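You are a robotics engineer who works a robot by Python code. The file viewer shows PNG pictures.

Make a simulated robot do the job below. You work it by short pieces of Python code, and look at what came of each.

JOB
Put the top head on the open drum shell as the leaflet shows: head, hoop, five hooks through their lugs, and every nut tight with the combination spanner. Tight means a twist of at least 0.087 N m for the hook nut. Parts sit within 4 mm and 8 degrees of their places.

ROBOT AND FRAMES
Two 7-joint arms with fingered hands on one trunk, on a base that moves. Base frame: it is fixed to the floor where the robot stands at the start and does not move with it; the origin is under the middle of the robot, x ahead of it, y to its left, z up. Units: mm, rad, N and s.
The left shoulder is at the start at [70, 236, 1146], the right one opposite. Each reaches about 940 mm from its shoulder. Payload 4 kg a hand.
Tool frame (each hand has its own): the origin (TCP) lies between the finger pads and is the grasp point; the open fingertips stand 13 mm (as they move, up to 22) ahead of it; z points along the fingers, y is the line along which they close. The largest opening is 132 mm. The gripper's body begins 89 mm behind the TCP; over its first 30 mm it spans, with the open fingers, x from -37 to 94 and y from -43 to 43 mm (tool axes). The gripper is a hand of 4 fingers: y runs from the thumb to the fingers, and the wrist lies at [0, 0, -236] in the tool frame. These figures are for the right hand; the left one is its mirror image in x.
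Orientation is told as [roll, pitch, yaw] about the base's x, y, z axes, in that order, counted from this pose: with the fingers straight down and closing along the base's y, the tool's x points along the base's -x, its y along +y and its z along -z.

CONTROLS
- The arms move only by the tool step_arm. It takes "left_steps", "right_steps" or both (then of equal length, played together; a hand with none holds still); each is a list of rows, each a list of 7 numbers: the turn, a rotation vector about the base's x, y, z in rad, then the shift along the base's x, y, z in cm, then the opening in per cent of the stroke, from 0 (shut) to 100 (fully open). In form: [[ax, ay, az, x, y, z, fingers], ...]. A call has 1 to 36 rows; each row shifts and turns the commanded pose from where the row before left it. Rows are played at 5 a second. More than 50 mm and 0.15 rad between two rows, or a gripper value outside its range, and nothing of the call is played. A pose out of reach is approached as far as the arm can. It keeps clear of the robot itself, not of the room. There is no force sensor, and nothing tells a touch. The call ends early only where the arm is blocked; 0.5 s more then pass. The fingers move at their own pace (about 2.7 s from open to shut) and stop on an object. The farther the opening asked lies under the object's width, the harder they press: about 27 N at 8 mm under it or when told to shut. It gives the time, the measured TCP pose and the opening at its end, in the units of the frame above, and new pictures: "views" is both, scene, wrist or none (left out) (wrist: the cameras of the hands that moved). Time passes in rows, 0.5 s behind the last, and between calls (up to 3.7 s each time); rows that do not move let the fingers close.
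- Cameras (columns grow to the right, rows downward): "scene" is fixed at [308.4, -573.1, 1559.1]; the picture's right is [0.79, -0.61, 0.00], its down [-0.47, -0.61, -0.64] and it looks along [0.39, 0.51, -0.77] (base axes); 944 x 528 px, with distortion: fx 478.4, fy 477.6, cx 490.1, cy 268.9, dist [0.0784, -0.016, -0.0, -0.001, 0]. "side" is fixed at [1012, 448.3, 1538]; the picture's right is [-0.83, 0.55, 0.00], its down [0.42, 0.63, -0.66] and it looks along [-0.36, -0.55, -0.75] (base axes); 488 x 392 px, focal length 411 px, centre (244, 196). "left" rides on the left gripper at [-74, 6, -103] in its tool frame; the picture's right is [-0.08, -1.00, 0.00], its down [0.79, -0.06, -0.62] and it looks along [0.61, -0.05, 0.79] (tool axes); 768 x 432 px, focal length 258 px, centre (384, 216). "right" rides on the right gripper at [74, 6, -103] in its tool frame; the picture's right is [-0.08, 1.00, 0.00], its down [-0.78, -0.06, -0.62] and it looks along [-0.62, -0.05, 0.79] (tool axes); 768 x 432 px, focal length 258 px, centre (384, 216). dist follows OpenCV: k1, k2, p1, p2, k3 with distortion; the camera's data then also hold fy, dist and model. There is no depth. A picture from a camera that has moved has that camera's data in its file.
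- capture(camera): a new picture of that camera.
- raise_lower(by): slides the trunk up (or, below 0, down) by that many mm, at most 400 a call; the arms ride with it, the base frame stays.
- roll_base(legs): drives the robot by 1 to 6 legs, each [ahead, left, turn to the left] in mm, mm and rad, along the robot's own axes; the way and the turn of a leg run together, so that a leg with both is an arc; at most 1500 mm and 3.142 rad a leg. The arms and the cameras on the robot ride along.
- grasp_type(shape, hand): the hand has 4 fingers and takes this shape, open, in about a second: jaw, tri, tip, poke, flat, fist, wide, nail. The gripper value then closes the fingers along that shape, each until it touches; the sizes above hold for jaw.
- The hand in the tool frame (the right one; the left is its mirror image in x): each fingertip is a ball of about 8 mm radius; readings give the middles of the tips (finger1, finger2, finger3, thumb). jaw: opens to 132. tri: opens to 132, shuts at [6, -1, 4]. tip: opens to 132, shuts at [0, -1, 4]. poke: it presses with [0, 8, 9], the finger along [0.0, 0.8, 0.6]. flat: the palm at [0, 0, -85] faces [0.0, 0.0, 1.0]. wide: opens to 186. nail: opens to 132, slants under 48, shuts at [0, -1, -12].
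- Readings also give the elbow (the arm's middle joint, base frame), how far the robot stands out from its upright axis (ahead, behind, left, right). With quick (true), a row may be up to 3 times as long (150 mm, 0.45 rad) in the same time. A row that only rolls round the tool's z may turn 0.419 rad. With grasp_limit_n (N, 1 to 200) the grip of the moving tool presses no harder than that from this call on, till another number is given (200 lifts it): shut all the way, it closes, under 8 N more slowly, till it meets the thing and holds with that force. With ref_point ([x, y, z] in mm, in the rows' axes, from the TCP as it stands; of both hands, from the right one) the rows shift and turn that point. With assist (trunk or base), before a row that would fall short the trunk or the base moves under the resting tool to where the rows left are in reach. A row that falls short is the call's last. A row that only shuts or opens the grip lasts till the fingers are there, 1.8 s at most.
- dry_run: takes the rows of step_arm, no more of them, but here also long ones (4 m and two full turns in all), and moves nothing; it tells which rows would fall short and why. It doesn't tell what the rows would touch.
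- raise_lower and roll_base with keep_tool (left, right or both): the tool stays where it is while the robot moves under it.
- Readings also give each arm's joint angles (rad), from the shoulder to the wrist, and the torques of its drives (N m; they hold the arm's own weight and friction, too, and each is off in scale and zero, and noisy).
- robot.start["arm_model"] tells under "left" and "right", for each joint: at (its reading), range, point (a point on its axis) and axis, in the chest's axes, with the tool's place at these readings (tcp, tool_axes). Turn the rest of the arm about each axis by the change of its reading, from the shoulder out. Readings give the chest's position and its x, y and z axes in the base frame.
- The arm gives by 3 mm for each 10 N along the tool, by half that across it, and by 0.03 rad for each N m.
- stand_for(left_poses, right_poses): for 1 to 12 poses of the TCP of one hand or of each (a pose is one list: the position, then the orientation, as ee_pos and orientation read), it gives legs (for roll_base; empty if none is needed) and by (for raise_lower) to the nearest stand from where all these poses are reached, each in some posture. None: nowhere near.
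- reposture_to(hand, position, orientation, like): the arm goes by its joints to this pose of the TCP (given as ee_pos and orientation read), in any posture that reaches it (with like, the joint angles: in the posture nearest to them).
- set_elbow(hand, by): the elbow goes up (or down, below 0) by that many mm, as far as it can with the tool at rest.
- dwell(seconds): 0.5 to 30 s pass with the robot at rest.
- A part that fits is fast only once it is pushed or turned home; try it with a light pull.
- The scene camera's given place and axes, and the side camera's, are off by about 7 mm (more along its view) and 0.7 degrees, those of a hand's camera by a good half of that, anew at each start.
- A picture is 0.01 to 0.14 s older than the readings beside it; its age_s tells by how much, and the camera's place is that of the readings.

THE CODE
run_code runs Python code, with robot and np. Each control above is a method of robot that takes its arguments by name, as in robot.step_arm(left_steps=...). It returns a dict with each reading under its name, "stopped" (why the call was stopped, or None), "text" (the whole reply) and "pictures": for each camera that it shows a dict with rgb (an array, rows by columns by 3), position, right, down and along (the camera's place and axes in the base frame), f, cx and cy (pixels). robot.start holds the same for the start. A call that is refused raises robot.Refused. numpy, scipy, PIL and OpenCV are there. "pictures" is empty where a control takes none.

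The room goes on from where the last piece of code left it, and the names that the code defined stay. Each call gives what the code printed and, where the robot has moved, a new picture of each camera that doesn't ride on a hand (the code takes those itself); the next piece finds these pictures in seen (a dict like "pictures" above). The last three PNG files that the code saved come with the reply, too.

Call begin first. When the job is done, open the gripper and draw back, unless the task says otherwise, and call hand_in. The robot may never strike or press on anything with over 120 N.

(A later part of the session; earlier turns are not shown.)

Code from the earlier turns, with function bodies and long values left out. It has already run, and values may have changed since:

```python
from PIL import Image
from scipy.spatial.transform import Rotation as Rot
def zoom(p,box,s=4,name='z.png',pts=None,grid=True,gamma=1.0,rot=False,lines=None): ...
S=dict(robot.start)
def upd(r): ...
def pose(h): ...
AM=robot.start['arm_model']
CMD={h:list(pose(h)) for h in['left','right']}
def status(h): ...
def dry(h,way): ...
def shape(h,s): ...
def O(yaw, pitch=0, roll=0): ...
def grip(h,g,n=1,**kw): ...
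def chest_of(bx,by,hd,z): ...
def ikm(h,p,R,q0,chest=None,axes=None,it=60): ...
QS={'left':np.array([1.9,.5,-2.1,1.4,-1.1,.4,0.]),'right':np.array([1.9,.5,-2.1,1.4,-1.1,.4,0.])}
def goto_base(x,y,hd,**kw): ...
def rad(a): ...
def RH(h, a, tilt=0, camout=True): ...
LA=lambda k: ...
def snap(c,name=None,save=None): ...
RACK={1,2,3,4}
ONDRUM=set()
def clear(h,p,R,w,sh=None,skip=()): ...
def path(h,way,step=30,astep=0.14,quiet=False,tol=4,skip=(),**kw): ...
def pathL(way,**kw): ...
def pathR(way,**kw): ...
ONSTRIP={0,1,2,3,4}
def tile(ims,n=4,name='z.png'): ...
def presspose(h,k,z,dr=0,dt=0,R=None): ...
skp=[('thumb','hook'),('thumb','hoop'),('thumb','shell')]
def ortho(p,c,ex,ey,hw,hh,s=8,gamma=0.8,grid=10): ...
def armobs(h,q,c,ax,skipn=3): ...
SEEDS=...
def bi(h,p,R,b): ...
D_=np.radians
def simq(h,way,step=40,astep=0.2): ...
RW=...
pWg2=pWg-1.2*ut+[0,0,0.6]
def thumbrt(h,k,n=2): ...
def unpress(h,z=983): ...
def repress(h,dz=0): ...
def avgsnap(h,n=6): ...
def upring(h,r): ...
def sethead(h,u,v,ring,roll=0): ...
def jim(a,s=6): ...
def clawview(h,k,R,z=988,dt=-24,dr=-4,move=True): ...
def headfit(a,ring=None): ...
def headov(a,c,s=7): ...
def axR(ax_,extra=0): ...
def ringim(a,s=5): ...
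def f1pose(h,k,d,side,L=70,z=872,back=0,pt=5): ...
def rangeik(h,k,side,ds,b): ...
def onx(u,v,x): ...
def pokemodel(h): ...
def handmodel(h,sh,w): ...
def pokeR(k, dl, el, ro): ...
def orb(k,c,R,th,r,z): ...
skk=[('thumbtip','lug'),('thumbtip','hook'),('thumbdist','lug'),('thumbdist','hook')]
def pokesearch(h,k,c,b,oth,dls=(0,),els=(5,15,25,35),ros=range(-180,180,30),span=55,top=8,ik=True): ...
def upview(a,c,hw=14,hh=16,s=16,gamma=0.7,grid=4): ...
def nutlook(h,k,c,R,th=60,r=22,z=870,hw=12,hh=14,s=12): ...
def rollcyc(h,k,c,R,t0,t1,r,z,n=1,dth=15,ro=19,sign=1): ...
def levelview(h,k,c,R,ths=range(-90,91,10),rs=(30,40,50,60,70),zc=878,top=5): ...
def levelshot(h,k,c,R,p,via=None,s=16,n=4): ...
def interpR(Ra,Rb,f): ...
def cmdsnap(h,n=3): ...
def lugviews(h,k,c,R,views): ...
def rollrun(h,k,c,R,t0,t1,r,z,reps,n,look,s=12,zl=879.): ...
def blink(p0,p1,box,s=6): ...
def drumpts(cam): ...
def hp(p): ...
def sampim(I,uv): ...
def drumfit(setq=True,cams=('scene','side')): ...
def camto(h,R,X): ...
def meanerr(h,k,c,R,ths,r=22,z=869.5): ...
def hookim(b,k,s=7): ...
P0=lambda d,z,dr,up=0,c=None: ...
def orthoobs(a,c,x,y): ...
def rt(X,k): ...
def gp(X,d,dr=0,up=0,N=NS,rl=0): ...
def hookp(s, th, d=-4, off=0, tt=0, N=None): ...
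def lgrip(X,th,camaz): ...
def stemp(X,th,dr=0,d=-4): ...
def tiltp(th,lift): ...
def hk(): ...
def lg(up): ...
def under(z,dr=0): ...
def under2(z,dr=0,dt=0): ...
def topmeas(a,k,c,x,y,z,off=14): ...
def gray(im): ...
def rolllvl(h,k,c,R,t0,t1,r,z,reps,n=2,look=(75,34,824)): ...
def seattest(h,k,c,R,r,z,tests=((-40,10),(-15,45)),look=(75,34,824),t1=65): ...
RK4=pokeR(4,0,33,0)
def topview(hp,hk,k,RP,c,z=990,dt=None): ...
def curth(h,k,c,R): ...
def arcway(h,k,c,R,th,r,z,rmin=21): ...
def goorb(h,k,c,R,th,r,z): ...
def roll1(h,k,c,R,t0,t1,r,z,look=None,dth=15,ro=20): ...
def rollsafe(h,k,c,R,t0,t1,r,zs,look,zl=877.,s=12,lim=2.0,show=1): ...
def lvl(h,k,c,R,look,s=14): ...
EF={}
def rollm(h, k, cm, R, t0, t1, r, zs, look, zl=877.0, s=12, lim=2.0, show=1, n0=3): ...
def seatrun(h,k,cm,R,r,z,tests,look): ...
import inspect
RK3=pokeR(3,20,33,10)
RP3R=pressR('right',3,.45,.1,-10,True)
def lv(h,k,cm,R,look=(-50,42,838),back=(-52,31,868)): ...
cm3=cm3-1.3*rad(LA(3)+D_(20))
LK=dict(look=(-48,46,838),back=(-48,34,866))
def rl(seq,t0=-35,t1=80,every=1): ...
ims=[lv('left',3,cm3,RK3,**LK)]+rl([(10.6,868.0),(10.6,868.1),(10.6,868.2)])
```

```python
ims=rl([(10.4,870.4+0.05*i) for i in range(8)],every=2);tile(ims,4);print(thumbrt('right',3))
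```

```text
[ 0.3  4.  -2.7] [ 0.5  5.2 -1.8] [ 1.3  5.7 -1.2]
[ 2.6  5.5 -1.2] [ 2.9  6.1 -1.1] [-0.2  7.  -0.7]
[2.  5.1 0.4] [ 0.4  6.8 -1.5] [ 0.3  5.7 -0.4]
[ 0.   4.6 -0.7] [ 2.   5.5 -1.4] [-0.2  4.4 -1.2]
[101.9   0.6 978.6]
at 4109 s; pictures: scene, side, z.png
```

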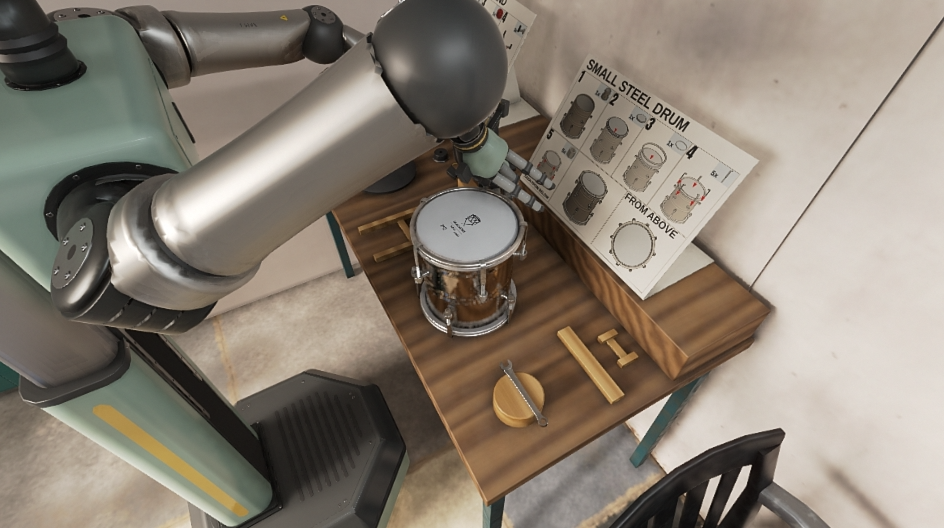

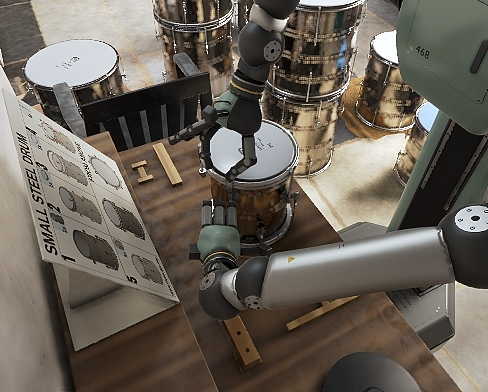

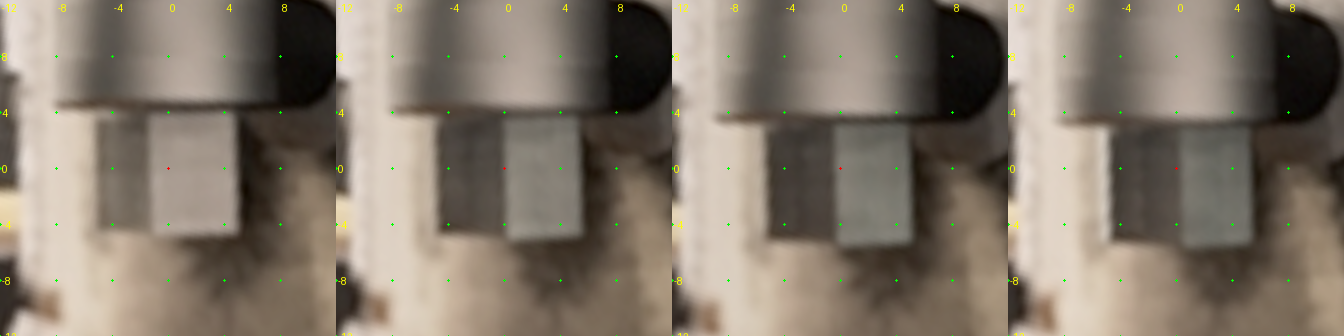

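```python
ims=rl([(10.3,870.8)],-35,20)+rl([(10.3,870.8)],5,55)
unpress('right');a,im=clawview('right',3,RP3R,z=990,dt=24);print(rt(a['position'],3))
ims.append(lv('left',3,cm3,RK3,**LK));tile(ims+[im.resize((336,336))],4);drumfit(False)
```

```text
[ 1.2  4.5 -1. ] [ 2.2  6.  -0.9]
[ 0.3  6.2 -1. ] [ 0.2  5.5 -1.2]
[   1.3    4.2 1121.3]
drum shift [ 1.1 -3.7] deg 9.51 cost 4.972 [array([ 1.9, -3.6, 16.2]), array([-0.4, -4.4, 14.9])]
at 4125 s; pictures: scene, side, z.png
```

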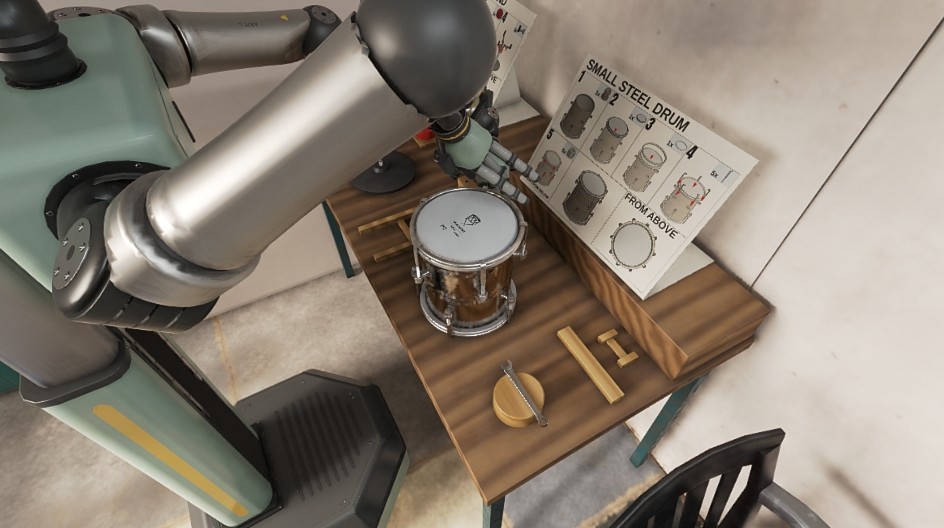

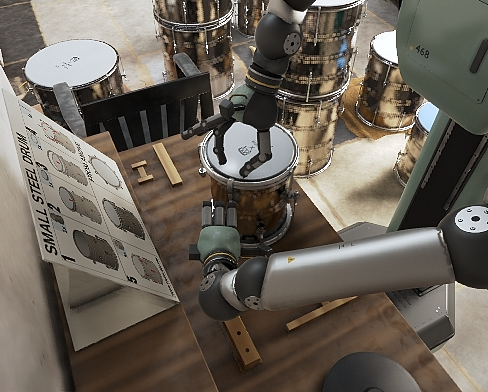

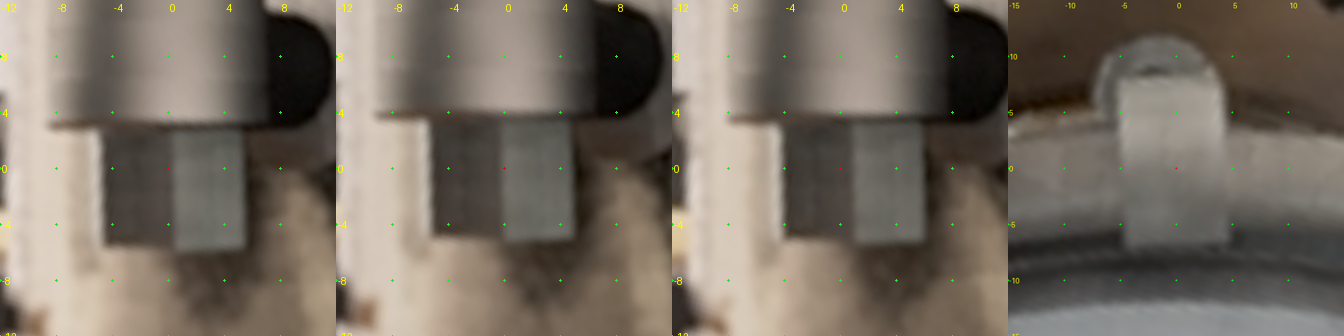

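```python
drumfit(True)
print(pWg2,RW)
```

```text
drum shift [ 1.2 -3.7] deg 9.49 cost 4.973 [array([ 1.9, -3.6, 16.4]), array([-0.3, -4.3, 14.9])]
[ 812.33  -345.493  757.795] [[-0.998  0.021  0.06 ]
 [ 0.021  1.    -0.001]
 [-0.06   0.    -0.998]]
at 4125 s; pictures: none, as the robot has not moved
```

```python
print([round(np.degrees(LA(k))%360,1) for k in range(5)],ONDRUM,RACK,ONSTRIP)
def win(h,k,side,L,z=875,pt=5,tol=5,w=4):
    ok=[]
    for d in range(-100,101,3):
        c=min(clear(h,*f1pose(h,k,d,side,L,z,b,pt),w,sh='jaw') for b in(0,16))
        ok.append((d,c))
    g=[d for d,c in ok if c[0]>=tol]
    if not g:return None
    lo,hi=g[0],g[-1];D=dict(ok)
    return lo,hi,len(g)*3-3,D.get(lo-3),D.get(hi+3)
for k in range(5):
    for side in(-1,1):
        for L in(70,85):print(k,side,L,win('right',k,side,L))
```

```text
[np.float64(178.3), np.float64(250.3), np.float64(322.3), np.float64(34.3), np.float64(106.3)] {0, 1, 2, 3, 4} set() set()
0 -1 70 (-31, 98, 129, (2.8, 'box', 'lug4'), None)
0 -1 85 (-37, 98, 135, (4.1, 'box', 'lug4'), None)
0 1 70 (-100, 38, 138, None, (4.4, 'box', 'hook1'))
0 1 85 (-100, 50, 150, None, (0.4, 'body', 'lug1'))
1 -1 70 (-31, 98, 129, (2.8, 'box', 'lug0'), None)
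1 -1 85 (-37, 98, 135, (4.1, 'box', 'lug0'), None)
1 1 70 (-100, -25, 75, None, (2.9, 'wrist', 'shelf'))
1 1 85 (-100, -22, 78, None, (-0.4, 'wrist', 'shelf'))
2 -1 70 (-31, 14, 45, (2.8, 'box', 'lug1'), (4.1, 'cam', 'leaflet'))
2 -1 85 (-37, 11, 48, (4.1, 'box', 'lug1'), (-1.2, 'cam', 'leaflet'))
2 1 70 None
2 1 85 (50, 50, 0, (-2.0, 'cam', 'leaflet'), (0.4, 'body', 'lug3'))
3 -1 70 (74, 98, 24, (-5.2, 'body', 'leaflet'), None)
3 -1 85 (71, 98, 27, (-1.8, 'body', 'leaflet'), None)
3 1 70 (-34, 38, 72, (0.6, 'cam', 'leaflet'), (4.4, 'box', 'hook4'))
3 1 85 (-31, 50, 81, (4.2, 'cam', 'leaflet'), (0.4, 'body', 'lug4'))
4 -1 70 (-13, 98, 111, (-5.6, 'wrist', 'leaflet'), None)
4 -1 85 (-13, 98, 111, (3.7, 'wrist', 'leaflet'), None)
4 1 70 (-100, 38, 138, None, (4.4, 'box', 'hook0'))
4 1 85 (-100, 50, 150, None, (0.4, 'body', 'lug0'))
at 4125 s; pictures: none, as the robot has not moved
```

```python
cE=np.r_[(cm3-EF['left'])[:2],871]
Xh=np.array([640,-110,1080.])
wayL=[orb(3,cE,RK3,0,40,872),orb(3,cE,RK3,30,55,876),(np.array([745,85,885.]),interpR(RK4,RK3,0.6)),(np.array([700,170,960.]),interpR(RK4,RK3,0.3)),(np.array([640,230,1040.]),RK4)]
wayR=[presspose('right',3,1040,dr=-20,dt=24,R=RP3R),(Xh,RH('right',D_(330),0)),(np.array([620,-200,1080.]),RH('right',D_(250),0)),(np.array([600,-280,1080.]),RH('right',D_(200),0))]
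print(simq('left',wayL),simq('right',wayR),dry('left',wayL)[:60],dry('right',wayR)[:60])
pathL(wayL,step=25,astep=0.13,quiet=True,skip=skk);pathR(wayR,step=30,astep=0.149,quiet=True,skip=skp)
print(status('left'));print(status('right'));print(S['robot x, y, heading'],[k for k in S]);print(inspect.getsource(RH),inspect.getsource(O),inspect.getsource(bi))
```

```text
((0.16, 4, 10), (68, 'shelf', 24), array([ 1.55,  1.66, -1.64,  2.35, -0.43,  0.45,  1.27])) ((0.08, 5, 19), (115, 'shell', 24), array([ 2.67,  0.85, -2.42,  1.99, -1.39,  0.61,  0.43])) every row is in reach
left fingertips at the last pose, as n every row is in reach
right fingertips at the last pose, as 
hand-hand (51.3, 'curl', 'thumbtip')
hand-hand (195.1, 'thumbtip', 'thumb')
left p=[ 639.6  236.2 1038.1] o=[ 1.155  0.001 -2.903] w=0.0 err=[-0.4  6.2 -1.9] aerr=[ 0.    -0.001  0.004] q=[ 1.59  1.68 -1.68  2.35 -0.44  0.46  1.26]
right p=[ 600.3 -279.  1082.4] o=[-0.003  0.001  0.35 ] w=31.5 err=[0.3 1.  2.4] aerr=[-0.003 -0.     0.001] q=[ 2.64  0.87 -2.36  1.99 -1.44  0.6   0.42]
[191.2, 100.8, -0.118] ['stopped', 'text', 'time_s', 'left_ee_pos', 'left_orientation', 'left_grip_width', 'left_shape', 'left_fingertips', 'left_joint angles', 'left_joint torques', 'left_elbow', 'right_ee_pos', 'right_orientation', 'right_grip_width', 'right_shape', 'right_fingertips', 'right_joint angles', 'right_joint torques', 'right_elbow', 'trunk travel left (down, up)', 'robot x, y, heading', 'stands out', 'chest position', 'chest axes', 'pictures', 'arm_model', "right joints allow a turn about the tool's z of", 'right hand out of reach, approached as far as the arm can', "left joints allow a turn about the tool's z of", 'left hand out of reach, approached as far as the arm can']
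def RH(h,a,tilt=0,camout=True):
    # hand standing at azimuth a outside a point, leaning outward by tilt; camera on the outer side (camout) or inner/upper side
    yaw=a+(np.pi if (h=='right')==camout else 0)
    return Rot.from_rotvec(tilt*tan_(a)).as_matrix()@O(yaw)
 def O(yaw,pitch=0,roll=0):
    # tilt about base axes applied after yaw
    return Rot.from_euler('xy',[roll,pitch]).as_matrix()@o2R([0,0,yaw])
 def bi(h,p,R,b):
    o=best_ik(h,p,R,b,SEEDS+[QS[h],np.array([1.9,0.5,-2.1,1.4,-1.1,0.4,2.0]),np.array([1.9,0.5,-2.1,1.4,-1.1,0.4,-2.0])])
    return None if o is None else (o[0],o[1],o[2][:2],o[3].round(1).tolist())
at 4136 s; pictures: scene, side
```

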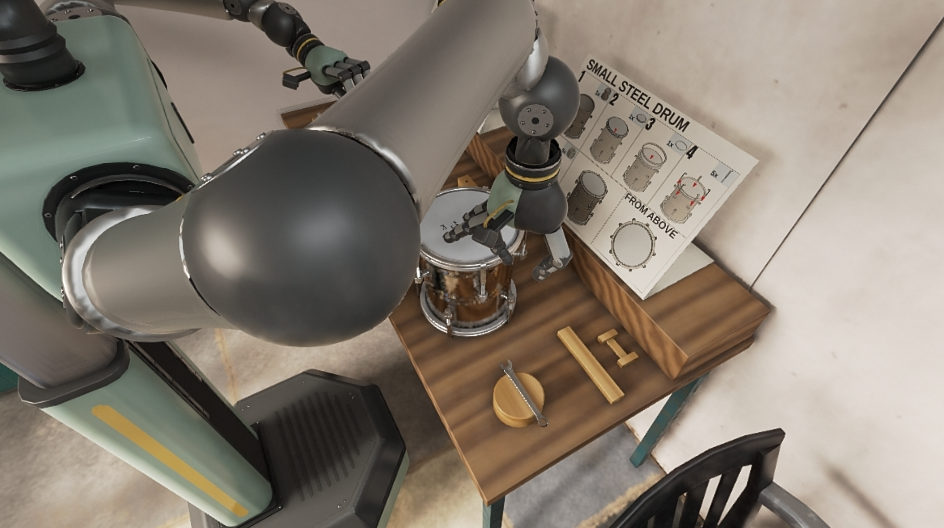

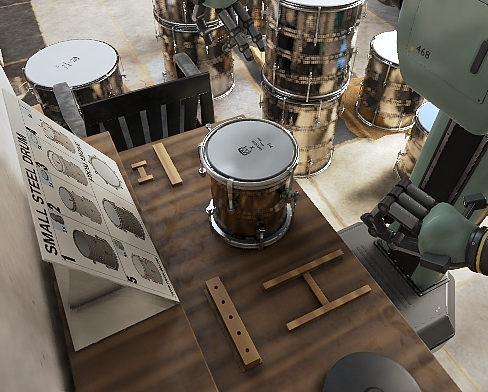

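```python
import time
print(S['chest position'],S['trunk travel left (down, up)'],S['stands out'],np.round(AM['right']['range'],2).tolist())
t0=time.time()
for b in[(150,-120,0,1200),(130,-200,-0.2,1200),(100,-150,-0.4,1200)]:
    print(b,bi('left',np.array([589,-316,778.]),O(D_(170)),b),bi('left',np.array([540,-280,950.]),O(D_(170)),b))
print(time.time()-t0)
def rk(h,k,side,ds,b,L=75):
    c,ax=chest_of(*b);best=None
    for s_ in SEEDS+[QS[h]]:
        q=s_;ms=[];ao=[];qs=[]
        for d in ds:
            q,m,j=ikm(h,*f1pose(h,k,d,side,L,875),q,c,ax,it=40);ms.append((round(float(m),2),j));qs.append(q)
            if m<0:break
            ao.append(armobs(h,q,c,ax)[:2])
        if min(ms)[0]>0:
            sc=min(min(ms)[0],min(ao)[0]/100)
            if best is None or sc>best[0]:best=(sc,min(ms),min(ao),np.round(qs[0],1).tolist(),np.round(qs[-1],1).tolist())
    return best
for b in[(100,-120,0,1200),(50,-120,0,1100),(0,0,0,1100),(0,100,0,1100),(0,100,-0.4,1100)]:
    print(0,b,rk('right',0,1,(-60,-35,-10,15),b))
for b in[(150,-120,0,1200),(150,-120,0,1100),(150,0,0,1100)]:
    print(1,b,rk('right',1,1,(-100,-75,-50,-25),b),'|',rk('right',1,-1,(-25,0,25,50),b))
print(time.time()-t0)
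```

```text
[192.1, 101.5, 1196.4] [-676.0, 264.0] [508.0, 288.0, 656.0, 570.0] [[-1.15, 2.97], [-0.4, 2.57], [-2.57, 2.57], [0.03, 2.51], [-1.47, 1.47], [-2.01, 2.01], [-3.0, 3.0]]
(150, -120, 0, 1200) (0.0, 2, (64, 'hoop'), [0.4, -0.4, -0.9, 1.3, 0.3, -1.9, -1.1]) (0.15, 2, (120, 'hook1'), [2.1, -0.3, -1.9, 1.6, -1.1, 0.5, 1.8])
(130, -200, -0.2, 1200) (0.42, 5, (73, 'block'), [1.7, 0.0, -2.1, 1.6, -1.0, 0.1, 1.6]) (0.42, 5, (120, 'hook1'), [2.1, 0.2, -2.0, 2.0, -1.0, 0.4, 1.8])
(100, -150, -0.4, 1200) (0.42, 5, (73, 'block'), [1.7, 0.2, -2.1, 1.6, -1.0, 0.1, 1.6]) (0.4, 5, (120, 'hook1'), [2.1, 0.3, -2.1, 2.0, -1.1, 0.4, 1.9])
2.4432764053344727
0 (100, -120, 0, 1200) (0.44, (0.45, 4), (44, 'block'), [-0.2, 0.2, -1.1, 1.9, 0.6, 0.1, -0.1], [0.6, 0.8, -1.2, 1.7, -0.5, 0.8, 0.5])
0 (50, -120, 0, 1100) (0.11, (0.27, 4), (11, 'chair'), [-0.1, 0.2, -1.1, 2.1, 0.6, -0.2, -0.2], [0.7, 0.8, -1.0, 1.8, -0.6, 0.8, 0.8])
0 (0, 0, 0, 1100) (0.3, (0.3, 4), (44, 'block'), [0.7, 0.7, -1.8, 2.2, 1.2, -0.4, 0.3], [1.2, 1.0, -1.9, 1.6, 0.3, 1.1, 1.2])
0 (0, 100, 0, 1100) (0.22, (0.22, 4), (44, 'block'), [0.9, 1.0, -2.0, 2.3, 1.2, -0.3, 0.6], [1.2, 1.1, -1.9, 1.5, 0.4, 1.4, 1.4])
0 (0, 100, -0.4, 1100) (0.44, (0.46, 6), (44, 'block'), [1.2, 0.5, -2.1, 2.0, 0.9, -0.4, 0.8], [1.2, 0.4, -1.8, 1.1, 0.5, 1.5, 1.6])
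1 (150, -120, 0, 1200) (0.28, (0.28, 6), (34, 'block'), [0.7, 1.0, -1.8, 2.1, 0.7, 0.3, 0.7], [1.3, 0.6, -2.1, 1.2, 0.0, 1.7, 0.9]) | None
1 (150, -120, 0, 1100) (0.16, (0.16, 4), (28, 'chair'), [1.1, 1.1, -2.1, 2.3, 0.7, 0.1, 0.7], [1.4, 0.7, -2.0, 1.4, 0.1, 1.7, 1.1]) | None
1 (150, 0, 0, 1100) (0.11, (0.11, 6), (34, 'block'), [1.1, 1.4, -2.1, 2.3, 0.6, 0.4, 0.9], [1.5, 0.9, -2.2, 1.3, 0.1, 1.9, 1.0]) | None
7.669546604156494
at 4136 s; pictures: none, as the robot has not moved
```

```python
t0=time.time()
for b in[(150,-120,0,1200),(150,-120,0,1100),(190,-70,0,1150),(150,-150,0.2,1150)]:
    print(2,b,rk('right',2,-1,(-33,-10,14),b))
for b in[(150,250,0,1150),(150,350,0,1150),(200,450,-0.14,1150),(220,450,-0.5,1150),(230,550,-0.3,1150),(200,350,0.2,1150)]:
    print(4,b,rk('right',4,1,(-45,-20,5,30),b));print(3,b,rk('right',3,1,(-30,-10,15,38),b))
print(time.time()-t0)
```

```text
2 (150, -120, 0, 1200) (0.23, (0.44, 5), (23, 'lug1'), [0.9, 0.7, -1.8, 1.9, 1.0, -0.6, -2.4], [1.2, 0.7, -1.9, 1.4, 0.4, 0.5, -1.8])
2 (150, -120, 0, 1100) (0.23, (0.37, 4), (23, 'lug1'), [1.1, 0.8, -1.9, 2.1, 1.0, -0.7, -2.4], [1.3, 0.8, -1.9, 1.6, 0.3, 0.4, -1.8])
2 (190, -70, 0, 1150) (0.23, (0.35, 4), (23, 'lug1'), [0.9, 1.0, -1.9, 2.2, 1.0, -0.5, -2.4], [1.2, 1.0, -1.9, 1.7, 0.4, 0.5, -1.9])
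2 (150, -150, 0.2, 1150) (0.23, (0.28, 5), (23, 'lug1'), [0.7, 0.9, -1.7, 2.1, 1.2, -0.6, -2.6], [1.1, 1.1, -1.7, 1.7, 0.3, 0.3, -1.9])
4 (150, 250, 0, 1150) (0.19, (0.19, 4), (31, 'lug0'), [-0.2, -0.1, -0.8, 2.0, 1.2, 0.2, -0.4], [-0.4, 1.3, -0.6, 2.2, 0.5, 0.4, 0.7])
3 (150, 250, 0, 1150) None
4 (150, 350, 0, 1150) (0.22, (0.22, 4), (31, 'lug0'), [-0.3, 0.0, -0.6, 2.1, 1.0, 0.1, -0.3], [-0.8, 1.4, -0.3, 2.1, 0.7, 0.6, 1.0])
3 (150, 350, 0, 1150) None
4 (200, 450, -0.14, 1150) (0.23, (0.23, 4), (31, 'lug0'), [-0.2, 0.5, -0.8, 2.2, 1.2, -0.1, -0.0], [-0.5, 1.5, -0.6, 1.9, 0.9, 0.8, 1.2])
3 (200, 450, -0.14, 1150) None
4 (220, 450, -0.5, 1150) (0.31, (0.33, 4), (31, 'lug0'), [-0.2, 0.2, -0.7, 2.1, 0.8, -0.1, -0.1], [0.1, 1.1, -0.6, 1.8, -0.3, 0.8, 0.8])
3 (220, 450, -0.5, 1150) None
4 (230, 550, -0.3, 1150) (0.31, (0.34, 4), (31, 'lug0'), [-0.4, 0.5, -0.4, 2.2, 0.7, -0.1, 0.1], [-0.5, 1.3, -0.2, 1.7, 0.2, 1.1, 1.1])
3 (230, 550, -0.3, 1150) (0.01, (0.01, 2), (14, 'lug4'), [0.9, -0.4, 0.4, 0.6, 1.3, 0.7, -0.0], [-0.1, 0.5, -0.2, 1.9, 0.3, -0.2, 0.4])
4 (200, 350, 0.2, 1150) (0.03, (0.03, 5), (31, 'lug0'), [-0.6, 0.1, -0.5, 2.3, 1.1, 0.2, -0.2], [-0.6, 1.6, -1.1, 2.1, 1.4, 0.6, 1.0])
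3 (200, 350, 0.2, 1150) None
6.382929086685181
at 4136 s; pictures: none, as the robot has not moved
```

```python
t0=time.time()
for y in(450,550,650,750):
  for hd in(-0.5,-0.9,-1.3):
    x=(195+0.1395*y)/0.990;b=(round(x),y,hd,1150)
    print(3,b,rk('right',3,1,(38,15,-10,-28),b) or ('part',rk('right',3,1,(38,15,0),b)))
print(time.time()-t0)
for b in[(190,50,0,1150),(210,110,-0.1,1150)]:print('L',b,rk('left',3,1,(38,15,-10,-28),b))
```

```text
3 (260, 450, -0.5, 1150) ('part', (0.14, (0.2, 2), (14, 'lug4'), [0.7, 0.6, -1.7, 1.9, 1.2, -0.5, 0.5], [0.3, -0.2, -0.7, 1.4, 1.2, -0.0, -0.1]))
3 (260, 450, -0.9, 1150) ('part', None)
3 (260, 450, -1.3, 1150) ('part', None)
3 (274, 550, -0.5, 1150) ('part', (0.14, (0.32, 2), (14, 'lug4'), [0.0, 0.5, -0.4, 1.9, 0.3, -0.1, 0.4], [0.3, -0.1, -0.5, 1.5, 1.0, -0.1, -0.1]))
3 (274, 550, -0.9, 1150) ('part', (0.13, (0.13, 2), (14, 'lug4'), [0.5, 0.3, -1.0, 1.6, 0.3, -0.1, 0.5], [0.6, -0.3, -1.1, 0.9, 1.1, -0.3, 0.3]))
3 (274, 550, -1.3, 1150) ('part', None)
3 (289, 650, -0.5, 1150) (0.08, (0.08, 2), (11, 'other'), [0.1, -0.2, 0.5, 1.7, -0.7, -0.2, -0.0], [0.8, -0.3, 0.0, 0.6, 1.2, 0.4, 0.1])
3 (289, 650, -0.9, 1150) ('part', (0.14, (0.21, 2), (14, 'lug4'), [0.4, 0.2, -0.6, 1.4, -0.0, 0.0, 0.4], [0.6, -0.2, -0.9, 0.9, 0.9, -0.1, 0.3]))
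3 (289, 650, -1.3, 1150) ('part', None)
3 (303, 750, -0.5, 1150) (0.14, (0.18, 2), (14, 'lug4'), [0.4, -0.1, 0.9, 1.4, -1.0, -0.3, -0.1], [0.9, -0.2, 0.4, 0.5, 0.9, 0.5, -0.1])
3 (303, 750, -0.9, 1150) ('part', (0.14, (0.44, 2), (14, 'lug4'), [1.2, 0.4, -2.0, 1.0, 0.8, -0.1, 1.6], [1.1, 0.0, -1.9, 0.7, 0.8, -0.8, 1.4]))
3 (303, 750, -1.3, 1150) ('part', None)
13.160459995269775
L (190, 50, 0, 1150) (0.12, (0.25, 7), (12, 'lug4'), [0.8, 0.6, -1.7, 2.1, 1.2, -0.7, -2.8], [1.2, 0.6, -1.8, 1.4, 0.2, 0.7, -1.9])
L (210, 110, -0.1, 1150) None
at 4136 s; pictures: none, as the robot has not moved
```

```python
wayL=[(np.array([600,260,1100.]),RK4)]
pathL(wayL,step=30,quiet=True,skip=skk)
goto_base(140,-130,-0.118)
print(S['left_elbow'],S['right_elbow'])
shape('right','jaw');grip('right',25,2)
def RL(phi,up=True,pt=5):
    # right hand level, pointing to azimuth phi; up: fingers on top
    zt=rad(D_(phi));y=np.array([0,0,1.]) if up else np.array([0,0,-1.]);return np.c_[np.cross(y,zt),y,zt]@Rot.from_euler('x',-D_(pt)).as_matrix()
print(RL(160)@np.array([0,np.cos(D_(5)),np.sin(D_(5))]),f1pose('right',1,0,1)[1]-RL(np.degrees(LA(1))-90))
b=(*S['robot x, y, heading'],1196)
for phi in(40,60,80):print(phi,bi('right',np.array([560,-290,980.]),RL(phi),b),bi('left',np.array([560,-290,980.]),O(D_(phi)),b))
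print(bi('left',np.array([589,-316,778.]),O(D_(170)),b))
b=(130,-150,-0.3,1196)
for phi in(40,60,80):print(phi,bi('right',np.array([560,-290,980.]),RL(phi),b),bi('left',np.array([560,-290,980.]),O(D_(phi)),b))
print(bi('left',np.array([589,-316,778.]),O(D_(170)),b));print(S['right_fingertips'],S['right_grip_width'])
```

```text
hand-hand (397.0, 'thumbtip', 'sparetip')
base None [140.0, -121.7, -0.12] [[548.9, 37.2, 1096.8], [548.4, -506.4, 1082.2]]
[208.5, 446.2, 1185.6] [282.7, -635.9, 1393.0]
[ 0. -0.  1.] [[-0.  0.  0.]
 [ 0. -0.  0.]
 [ 0. -0. -0.]]
40 (0.14, 4, (88, 'chair'), [-0.4, 0.1, 0.4, 2.4, -1.0, 0.1, 0.5]) (0.26, 2, (139, 'hook1'), [2.2, -0.1, -1.9, 1.6, -1.1, 0.6, -0.5])
60 (0.34, 4, (74, 'chair'), [-0.2, 0.5, 0.2, 2.2, -1.0, 0.4, 0.6]) (0.26, 2, (139, 'hook1'), [2.2, -0.1, -1.9, 1.6, -1.1, 0.6, -0.2])
80 (0.54, 4, (98, 'chair'), [1.3, 1.2, -2.0, 2.0, 0.4, 0.8, 1.2]) (0.27, 2, (139, 'hook1'), [2.2, -0.1, -1.9, 1.6, -1.1, 0.6, 0.2])
(0.15, 2, (73, 'block'), [1.6, -0.2, -2.0, 1.2, -1.2, 0.1, 1.5])
40 (0.25, 4, (76, 'chair'), [-0.2, 0.1, 0.1, 2.3, -1.0, -0.1, 0.4]) (0.42, 5, (139, 'hook1'), [2.2, 0.1, -2.0, 1.9, -1.0, 0.5, -0.4])
60 (0.42, 4, (86, 'chair'), [1.3, 1.0, -2.1, 2.1, 0.5, 0.4, 1.1]) (0.45, 3, (139, 'hook1'), [2.3, 0.1, -2.1, 1.9, -0.9, 0.5, -0.0])
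80 (0.67, 4, (93, 'stack'), [0.7, 0.9, -1.0, 1.8, -0.5, 0.8, 0.8]) (0.46, 3, (139, 'hook1'), [2.3, 0.1, -2.1, 1.9, -0.9, 0.5, 0.3])
(0.42, 2, (73, 'block'), [1.7, 0.0, -2.2, 1.6, -1.0, 0.2, 1.7])
[[23.1, 20.3, 3.9], [0.0, 20.3, 4.1], [-23.1, 19.9, 4.0], [-0.1, -20.6, 0.3]] 31.1
at 4143 s; pictures: scene, side
```

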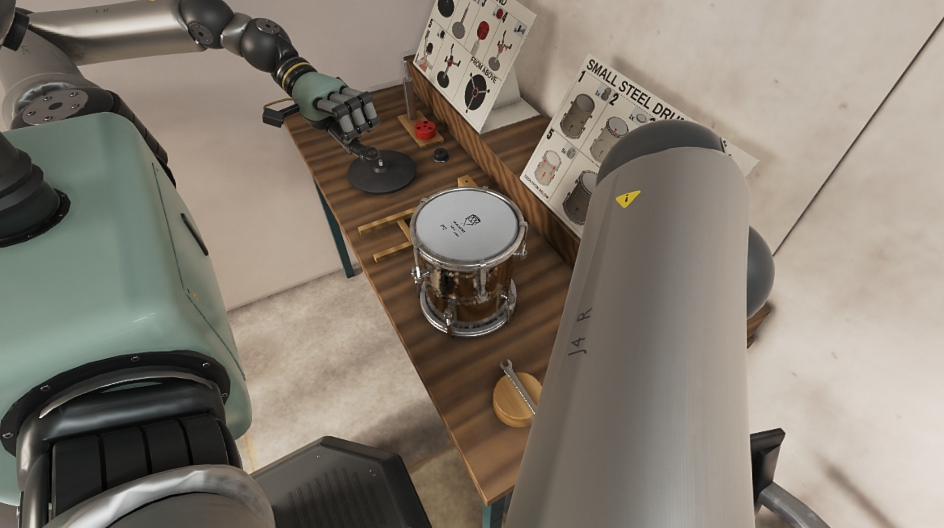

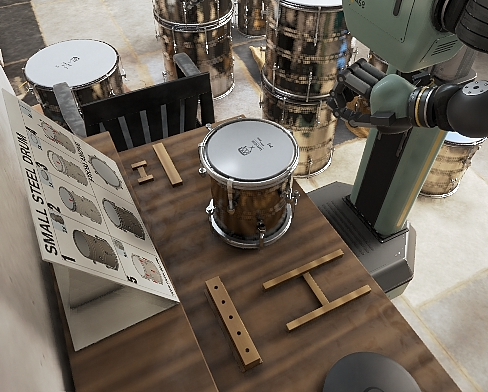

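```python
wr=[(np.array([560,-440,1060.]),interpR(CMD['right'][1],RL(70),0.5)),(np.array([540,-400,1040.]),RL(70))]
wl=[(np.array([560,60,1110.]),O(D_(180)))]
print(simq('right',wr),dry('right',wr)[:80]);print(simq('left',wl),dry('left',wl)[:80])
pathR(wr,step=30,astep=0.14,quiet=True);print(status('right'),S['right_elbow'])
pathL(wl,step=30,astep=0.14,quiet=True,skip=skk);shape('left','wide');print(status('left'),S['left_elbow'],S['left_fingertips'])
```

```text
((0.11, 5, 0), (149, 'chair', 20), array([ 1.59,  1.59, -2.17,  2.05,  0.32,  0.94,  1.26])) every row is in reach
right fingertips at the last pose, as now bent (base frame
((0.06, 5, 3), (193, 'hook4', 24), array([ 2.73,  0.75, -2.24,  2.2 , -1.3 ,  0.76,  1.39])) every row is in reach
left fingertips at the last pose, as now bent (base frame)
hand-hand (408.5, 'thumbtip', 'fintip')
right p=[ 540.8 -399.1 1040.1] o=[ 1.656  0.002 -0.35 ] w=32.9 err=[0.8 0.9 0.1] aerr=[-0.001  0.003 -0.001] q=[ 1.98  1.61 -2.55  2.06  0.28  0.94  1.23] [149.1, -716.7, 1176.2]
hand-hand (385.3, 'curl', 'fintip')
left p=[ 560.9   58.3 1110.1] o=[-0.001 -0.002  3.139] w=179.3 err=[ 0.9 -1.7  0.1] aerr=[ 0.001  0.002 -0.003] q=[ 2.57  0.83 -2.02  2.2  -1.48  0.71  1.37] [412.2, 315.8, 1408.0] [[-22.7, 99.5, -11.1], [0.0, 98.2, -10.3], [22.6, 100.1, -11.0], [0.7, -95.9, -10.8]]
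at 4150 s; pictures: scene, side
```

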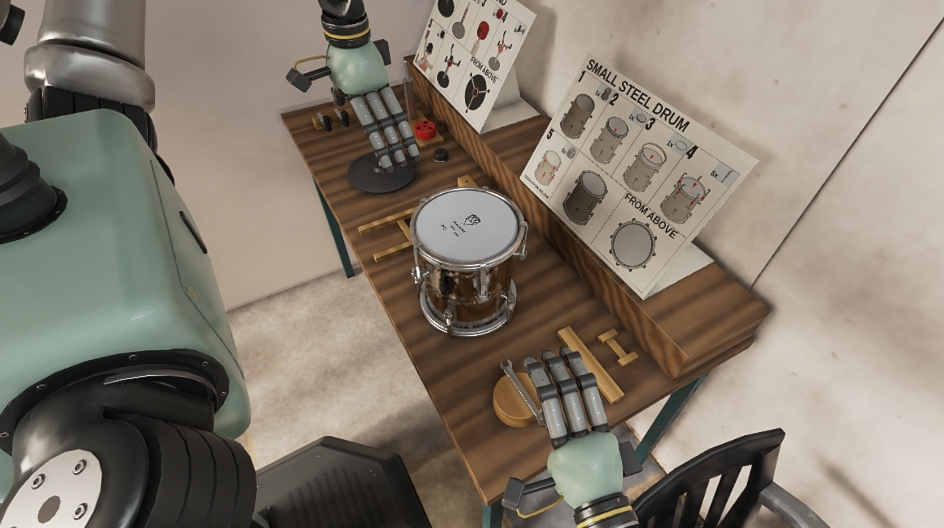

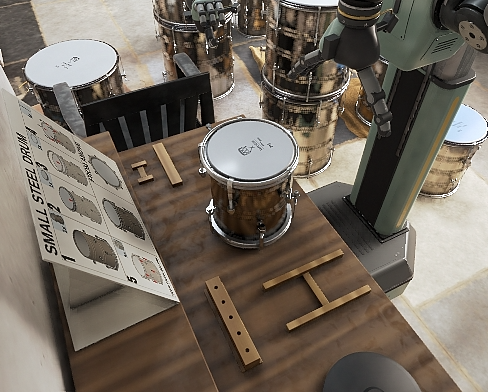

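```python
goto_base(135,-140,-0.3)
wr=[(np.array([470,-540,1040.]),RL(55))];print(simq('right',wr));pathR(wr,step=30,quiet=True)
grip('left',80,3)
wl=[(np.array([545,-200,1080.]),O(D_(170))),(np.array([570,-310,1000.]),O(D_(170))),(np.array([589,-316,850.]),O(D_(170)))];print(simq('left',wl),dry('left',wl)[:60])
pathL(wl,step=30,quiet=True);upd(robot.dwell(seconds=0.5));a=avgsnap('left',3);print(status('left'),S['left_fingertips'],S['left_elbow'])
Image.fromarray(a['rgb']).save('l.png')
ortho(a,np.array([589,-316,777.5]),rad(D_(80)),rad(D_(170)),95,30,s=7).save('z.png')
```

```text
base None [131.5, -145.4, -0.3] [[583.8, -36.3, 1110.3], [480.0, -485.5, 1040.0]]
((0.31, 3, 0), (116, 'stack', 11), array([ 1.59,  1.67, -2.17,  1.98,  0.35,  1.01,  1.3 ]))
hand-hand (364.1, 'fintip', 'fintip')
((0.21, 5, 0), (99, 'hook1', 24), array([ 1.92, -0.  , -2.15,  1.65, -0.96,  0.31,  1.77])) every row is in reach
left fingertips at the last pose, as n
hand-hand (151.7, 'fin', 'thumbtip')
left p=[ 587.9 -317.5  852.2] o=[-0.003  0.005  2.971] w=151.2 err=[-1.1 -1.5  2.2] aerr=[ 0.002 -0.005  0.004] q=[ 1.97 -0.01 -2.17  1.69 -0.93  0.33  1.81] [[-23.4, 83.5, -0.7], [0.2, 81.8, 0.4], [22.7, 81.7, -0.2], [-0.1, -84.3, -1.4]] [572.1, -65.3, 1309.6]
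at 4160 s; pictures: scene, side, l.png, z.png
```

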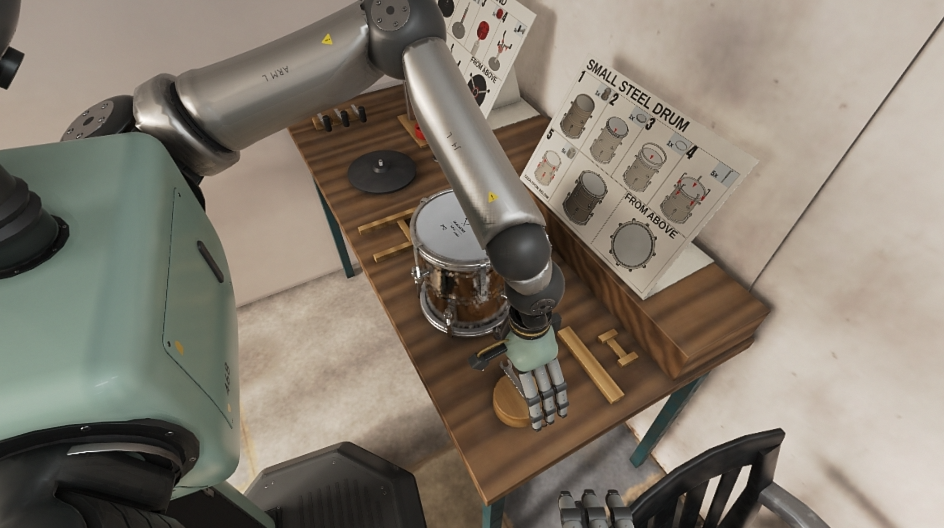

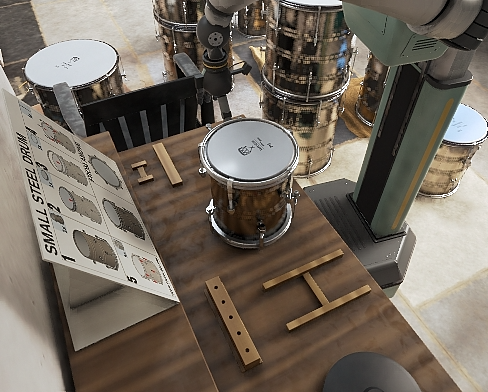

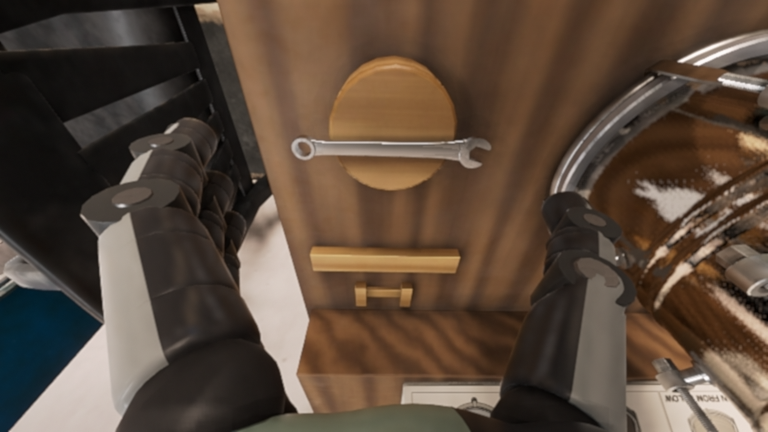

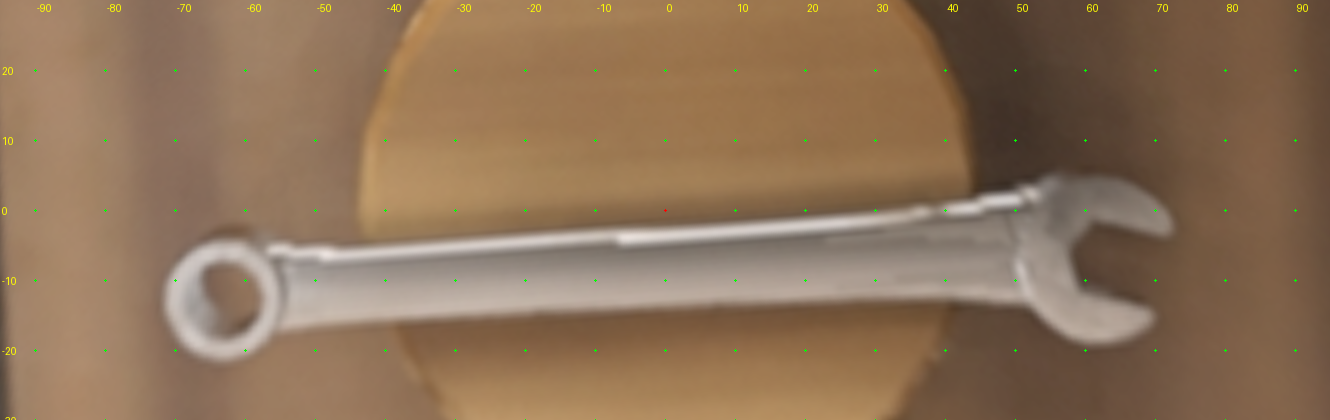

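```python
e1,e2=rad(D_(80)),rad(D_(170));B0=np.array([589,-316,0.])
Tn=B0+78.3*e1-10.4*e2;RWL=O(D_(165.7));yv=RWL[:,1]
pWL=Tn+76.5*yv+[0,0,778.8]
print(pWL,[clear('left',pWL+[0,0,dz],RWL,150) for dz in(20,0)])
ims=[]
path('left',[(pWL+[0,0,22],RWL)],step=12,quiet=True,tol=2);upd(robot.dwell(seconds=0.5));a=avgsnap('left',3);err=a['tp']-CMD['left'][0];print(np.round(err,1))
def tipsov(a,h,z):
    return [a['tp']+a['tR']@np.array(x) for x in S[h+'_fingertips']]
def rel12(X):return np.round([(X-B0)@e1,(X-B0)@e2,X[2]],1)
print([rel12(x) for x in tipsov(a,'left',0)])
ortho(a,np.array([589,-316,777.5]),e1,e2,100,40,s=6.5).save('z.png')
```

```text
[ 593.943 -314.825  778.8  ] [(33.6, 'fintip', 'block'), (24.8, 'thumbtip', 'table')]
[-2.7 -0.2  0.1]
[array([-80.2,  27.3, 801.5]), array([-80.3,   3.7, 800.4]), array([-81.8, -18.8, 801. ]), array([ 85.4,  -8.1, 802.4])]
at 4162 s; pictures: scene, side, z.png
```

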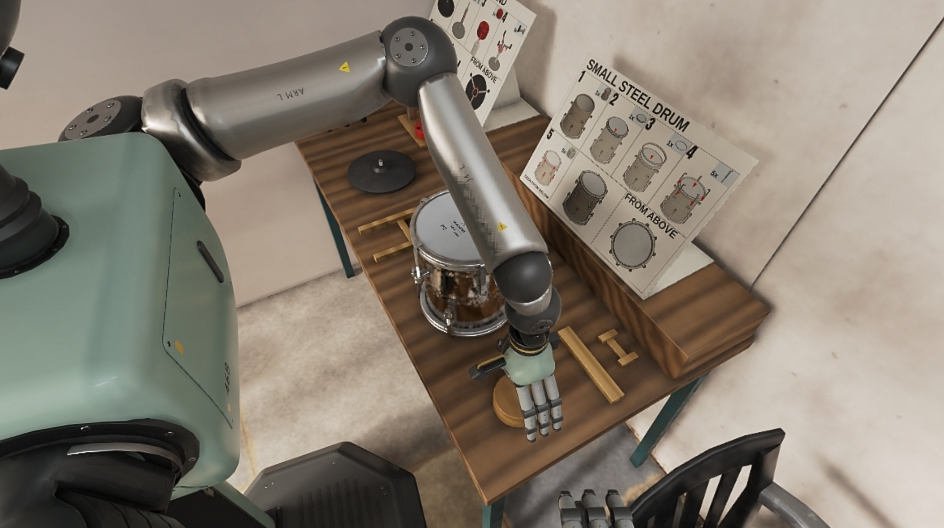

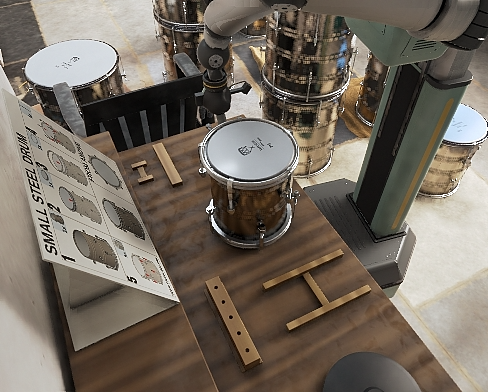

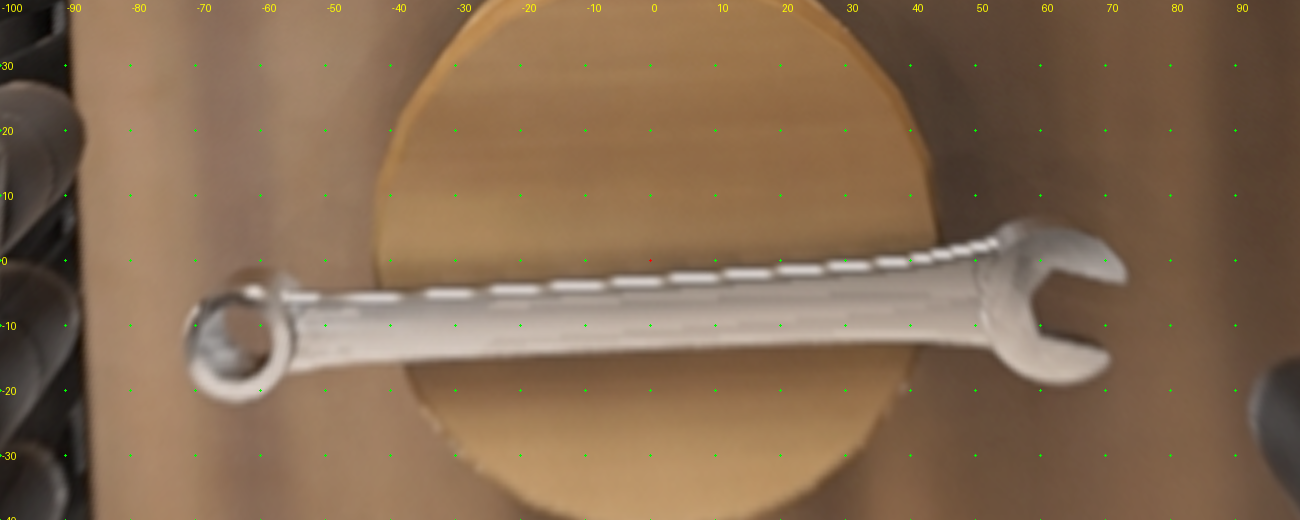

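```python
pWL2=pWL-2.5*e2+0.5*e1
path('left',[(pWL2+[0,0,8],RWL),(pWL2,RWL)],step=5,quiet=True,tol=2);upd(robot.dwell(seconds=0.5));a=avgsnap('left',2);print([rel12(x) for x in tipsov(a,'left',0)])
i1=zoom(a,(130,110,640,290),2.3,None,gamma=0.7)
grip('left',75,3,grasp_limit_n=8);a=avgsnap('left',2);print(S['left_grip_width'],[rel12(x) for x in tipsov(a,'left',0)])
i2=zoom(a,(130,110,640,290),2.3,None,gamma=0.7);tile([i1,i2],1)
```

```text
[array([-80.6,  23. , 780.2]), array([-80.6,  -0.7, 779.2]), array([-82.1, -23.1, 779.8]), array([ 85.1, -12.4, 781.1])]
136.6 [array([-74.4,  22.6, 777.2]), array([-76.6,  -1.2, 775.3]), array([-78.4, -24.2, 777. ]), array([ 80.9, -12.1, 777.9])]
at 4165 s; pictures: scene, side, z.png
```

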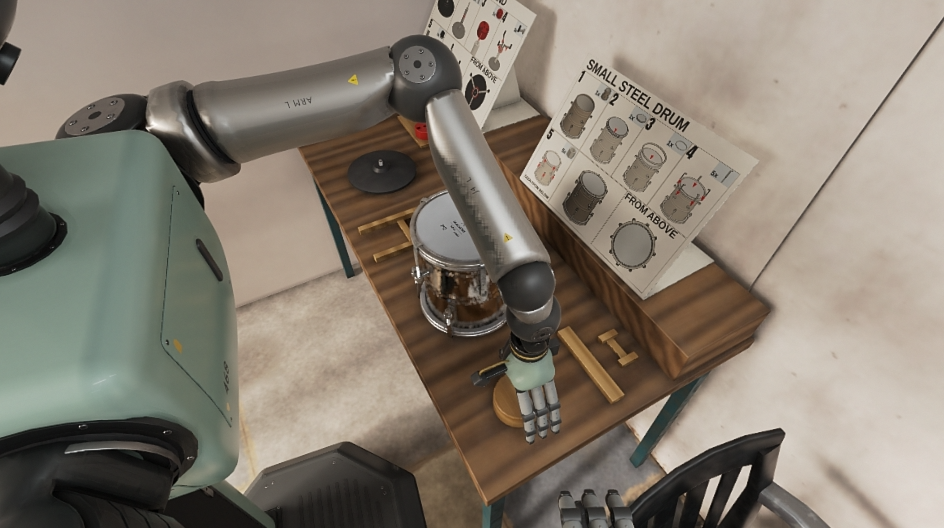

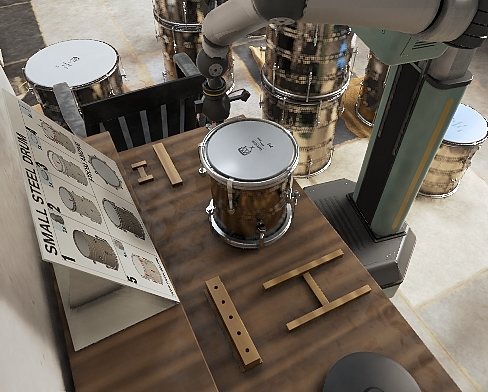

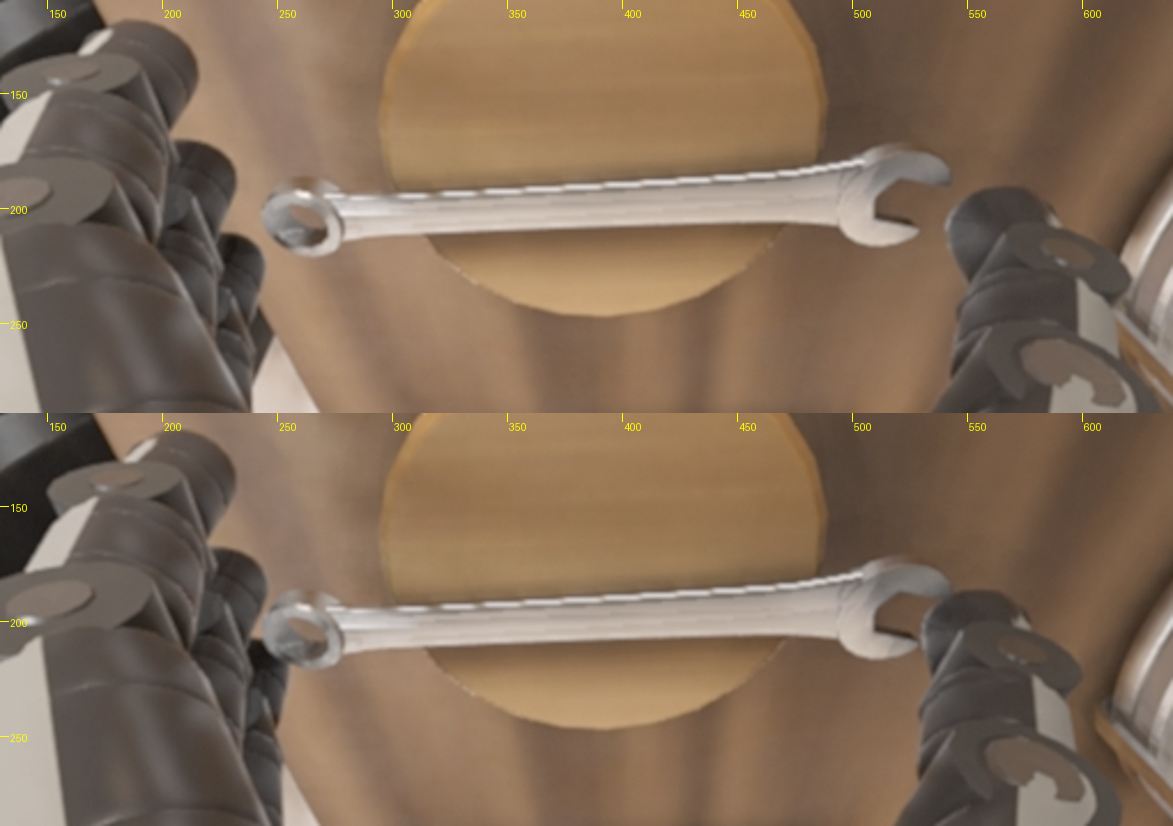

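```python
pWL3=pWL2+0.8*e2-[0,0,0.8]
path('left',[(pWL3,RWL)],step=5,quiet=True,tol=2)
grip('left',71,3,grasp_limit_n=8);print(S['left_grip_width'],S['left_fingertips'])
grip('left',66,4,grasp_limit_n=8);a=avgsnap('left',2);print(S['left_grip_width'],S['left_fingertips'],[rel12(x) for x in tipsov(a,'left',0)])
ims=[zoom(a,(130,130,640,270),2.3,None,gamma=0.7)]
for dz in(4,12):
    path('left',[(pWL3+[0,0,dz],RWL)],step=3,quiet=True,tol=2);a=snap('left');print(S['left_grip_width'],S['left_fingertips']);ims.append(zoom(a,(130,130,640,270),2.3,None,gamma=0.7))
tile(ims,1)
```

```text
130.7 [[-23.2, 73.1, 6.7], [-0.4, 73.7, 4.7], [23.4, 72.7, 4.9], [0.7, -75.2, 2.8]]
129.3 [[-22.5, 67.3, 6.9], [-0.5, 73.0, 5.2], [23.3, 72.3, 5.4], [-0.3, -73.9, 4.6]] [array([-63.6,  23.2, 771.5]), array([-70.8,   1.7, 773.2]), array([-71.9, -22.1, 773. ]), array([ 75.7,  -9.1, 774.1])]
REFUSED clearance (-2.7, 'fintip', 'block', 0)
Traceback (most recent call last):
  File "code564", line 7, in <module>
    path('left',[(pWL3+[0,0,dz],RWL)],step=3,quiet=True,tol=2);a=snap('left');print(S['left_grip_width'],S['left_fingertips']);ims.append(zoom(a,(130,130,640,270),2.3,None,gamma=0.7))
    ~~~~^^^^^^^^^^^^^^^^^^^^^^^^^^^^^^^^^^^^^^^^^^^^^^^^^^^^^^
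  File "code63", line 67, in path
    if c[0]<tol:print('REFUSED clearance',c);raise Stop()
                                             ^^^^^^^^^^^^
Stop
at 4168 s; pictures: scene, side
```

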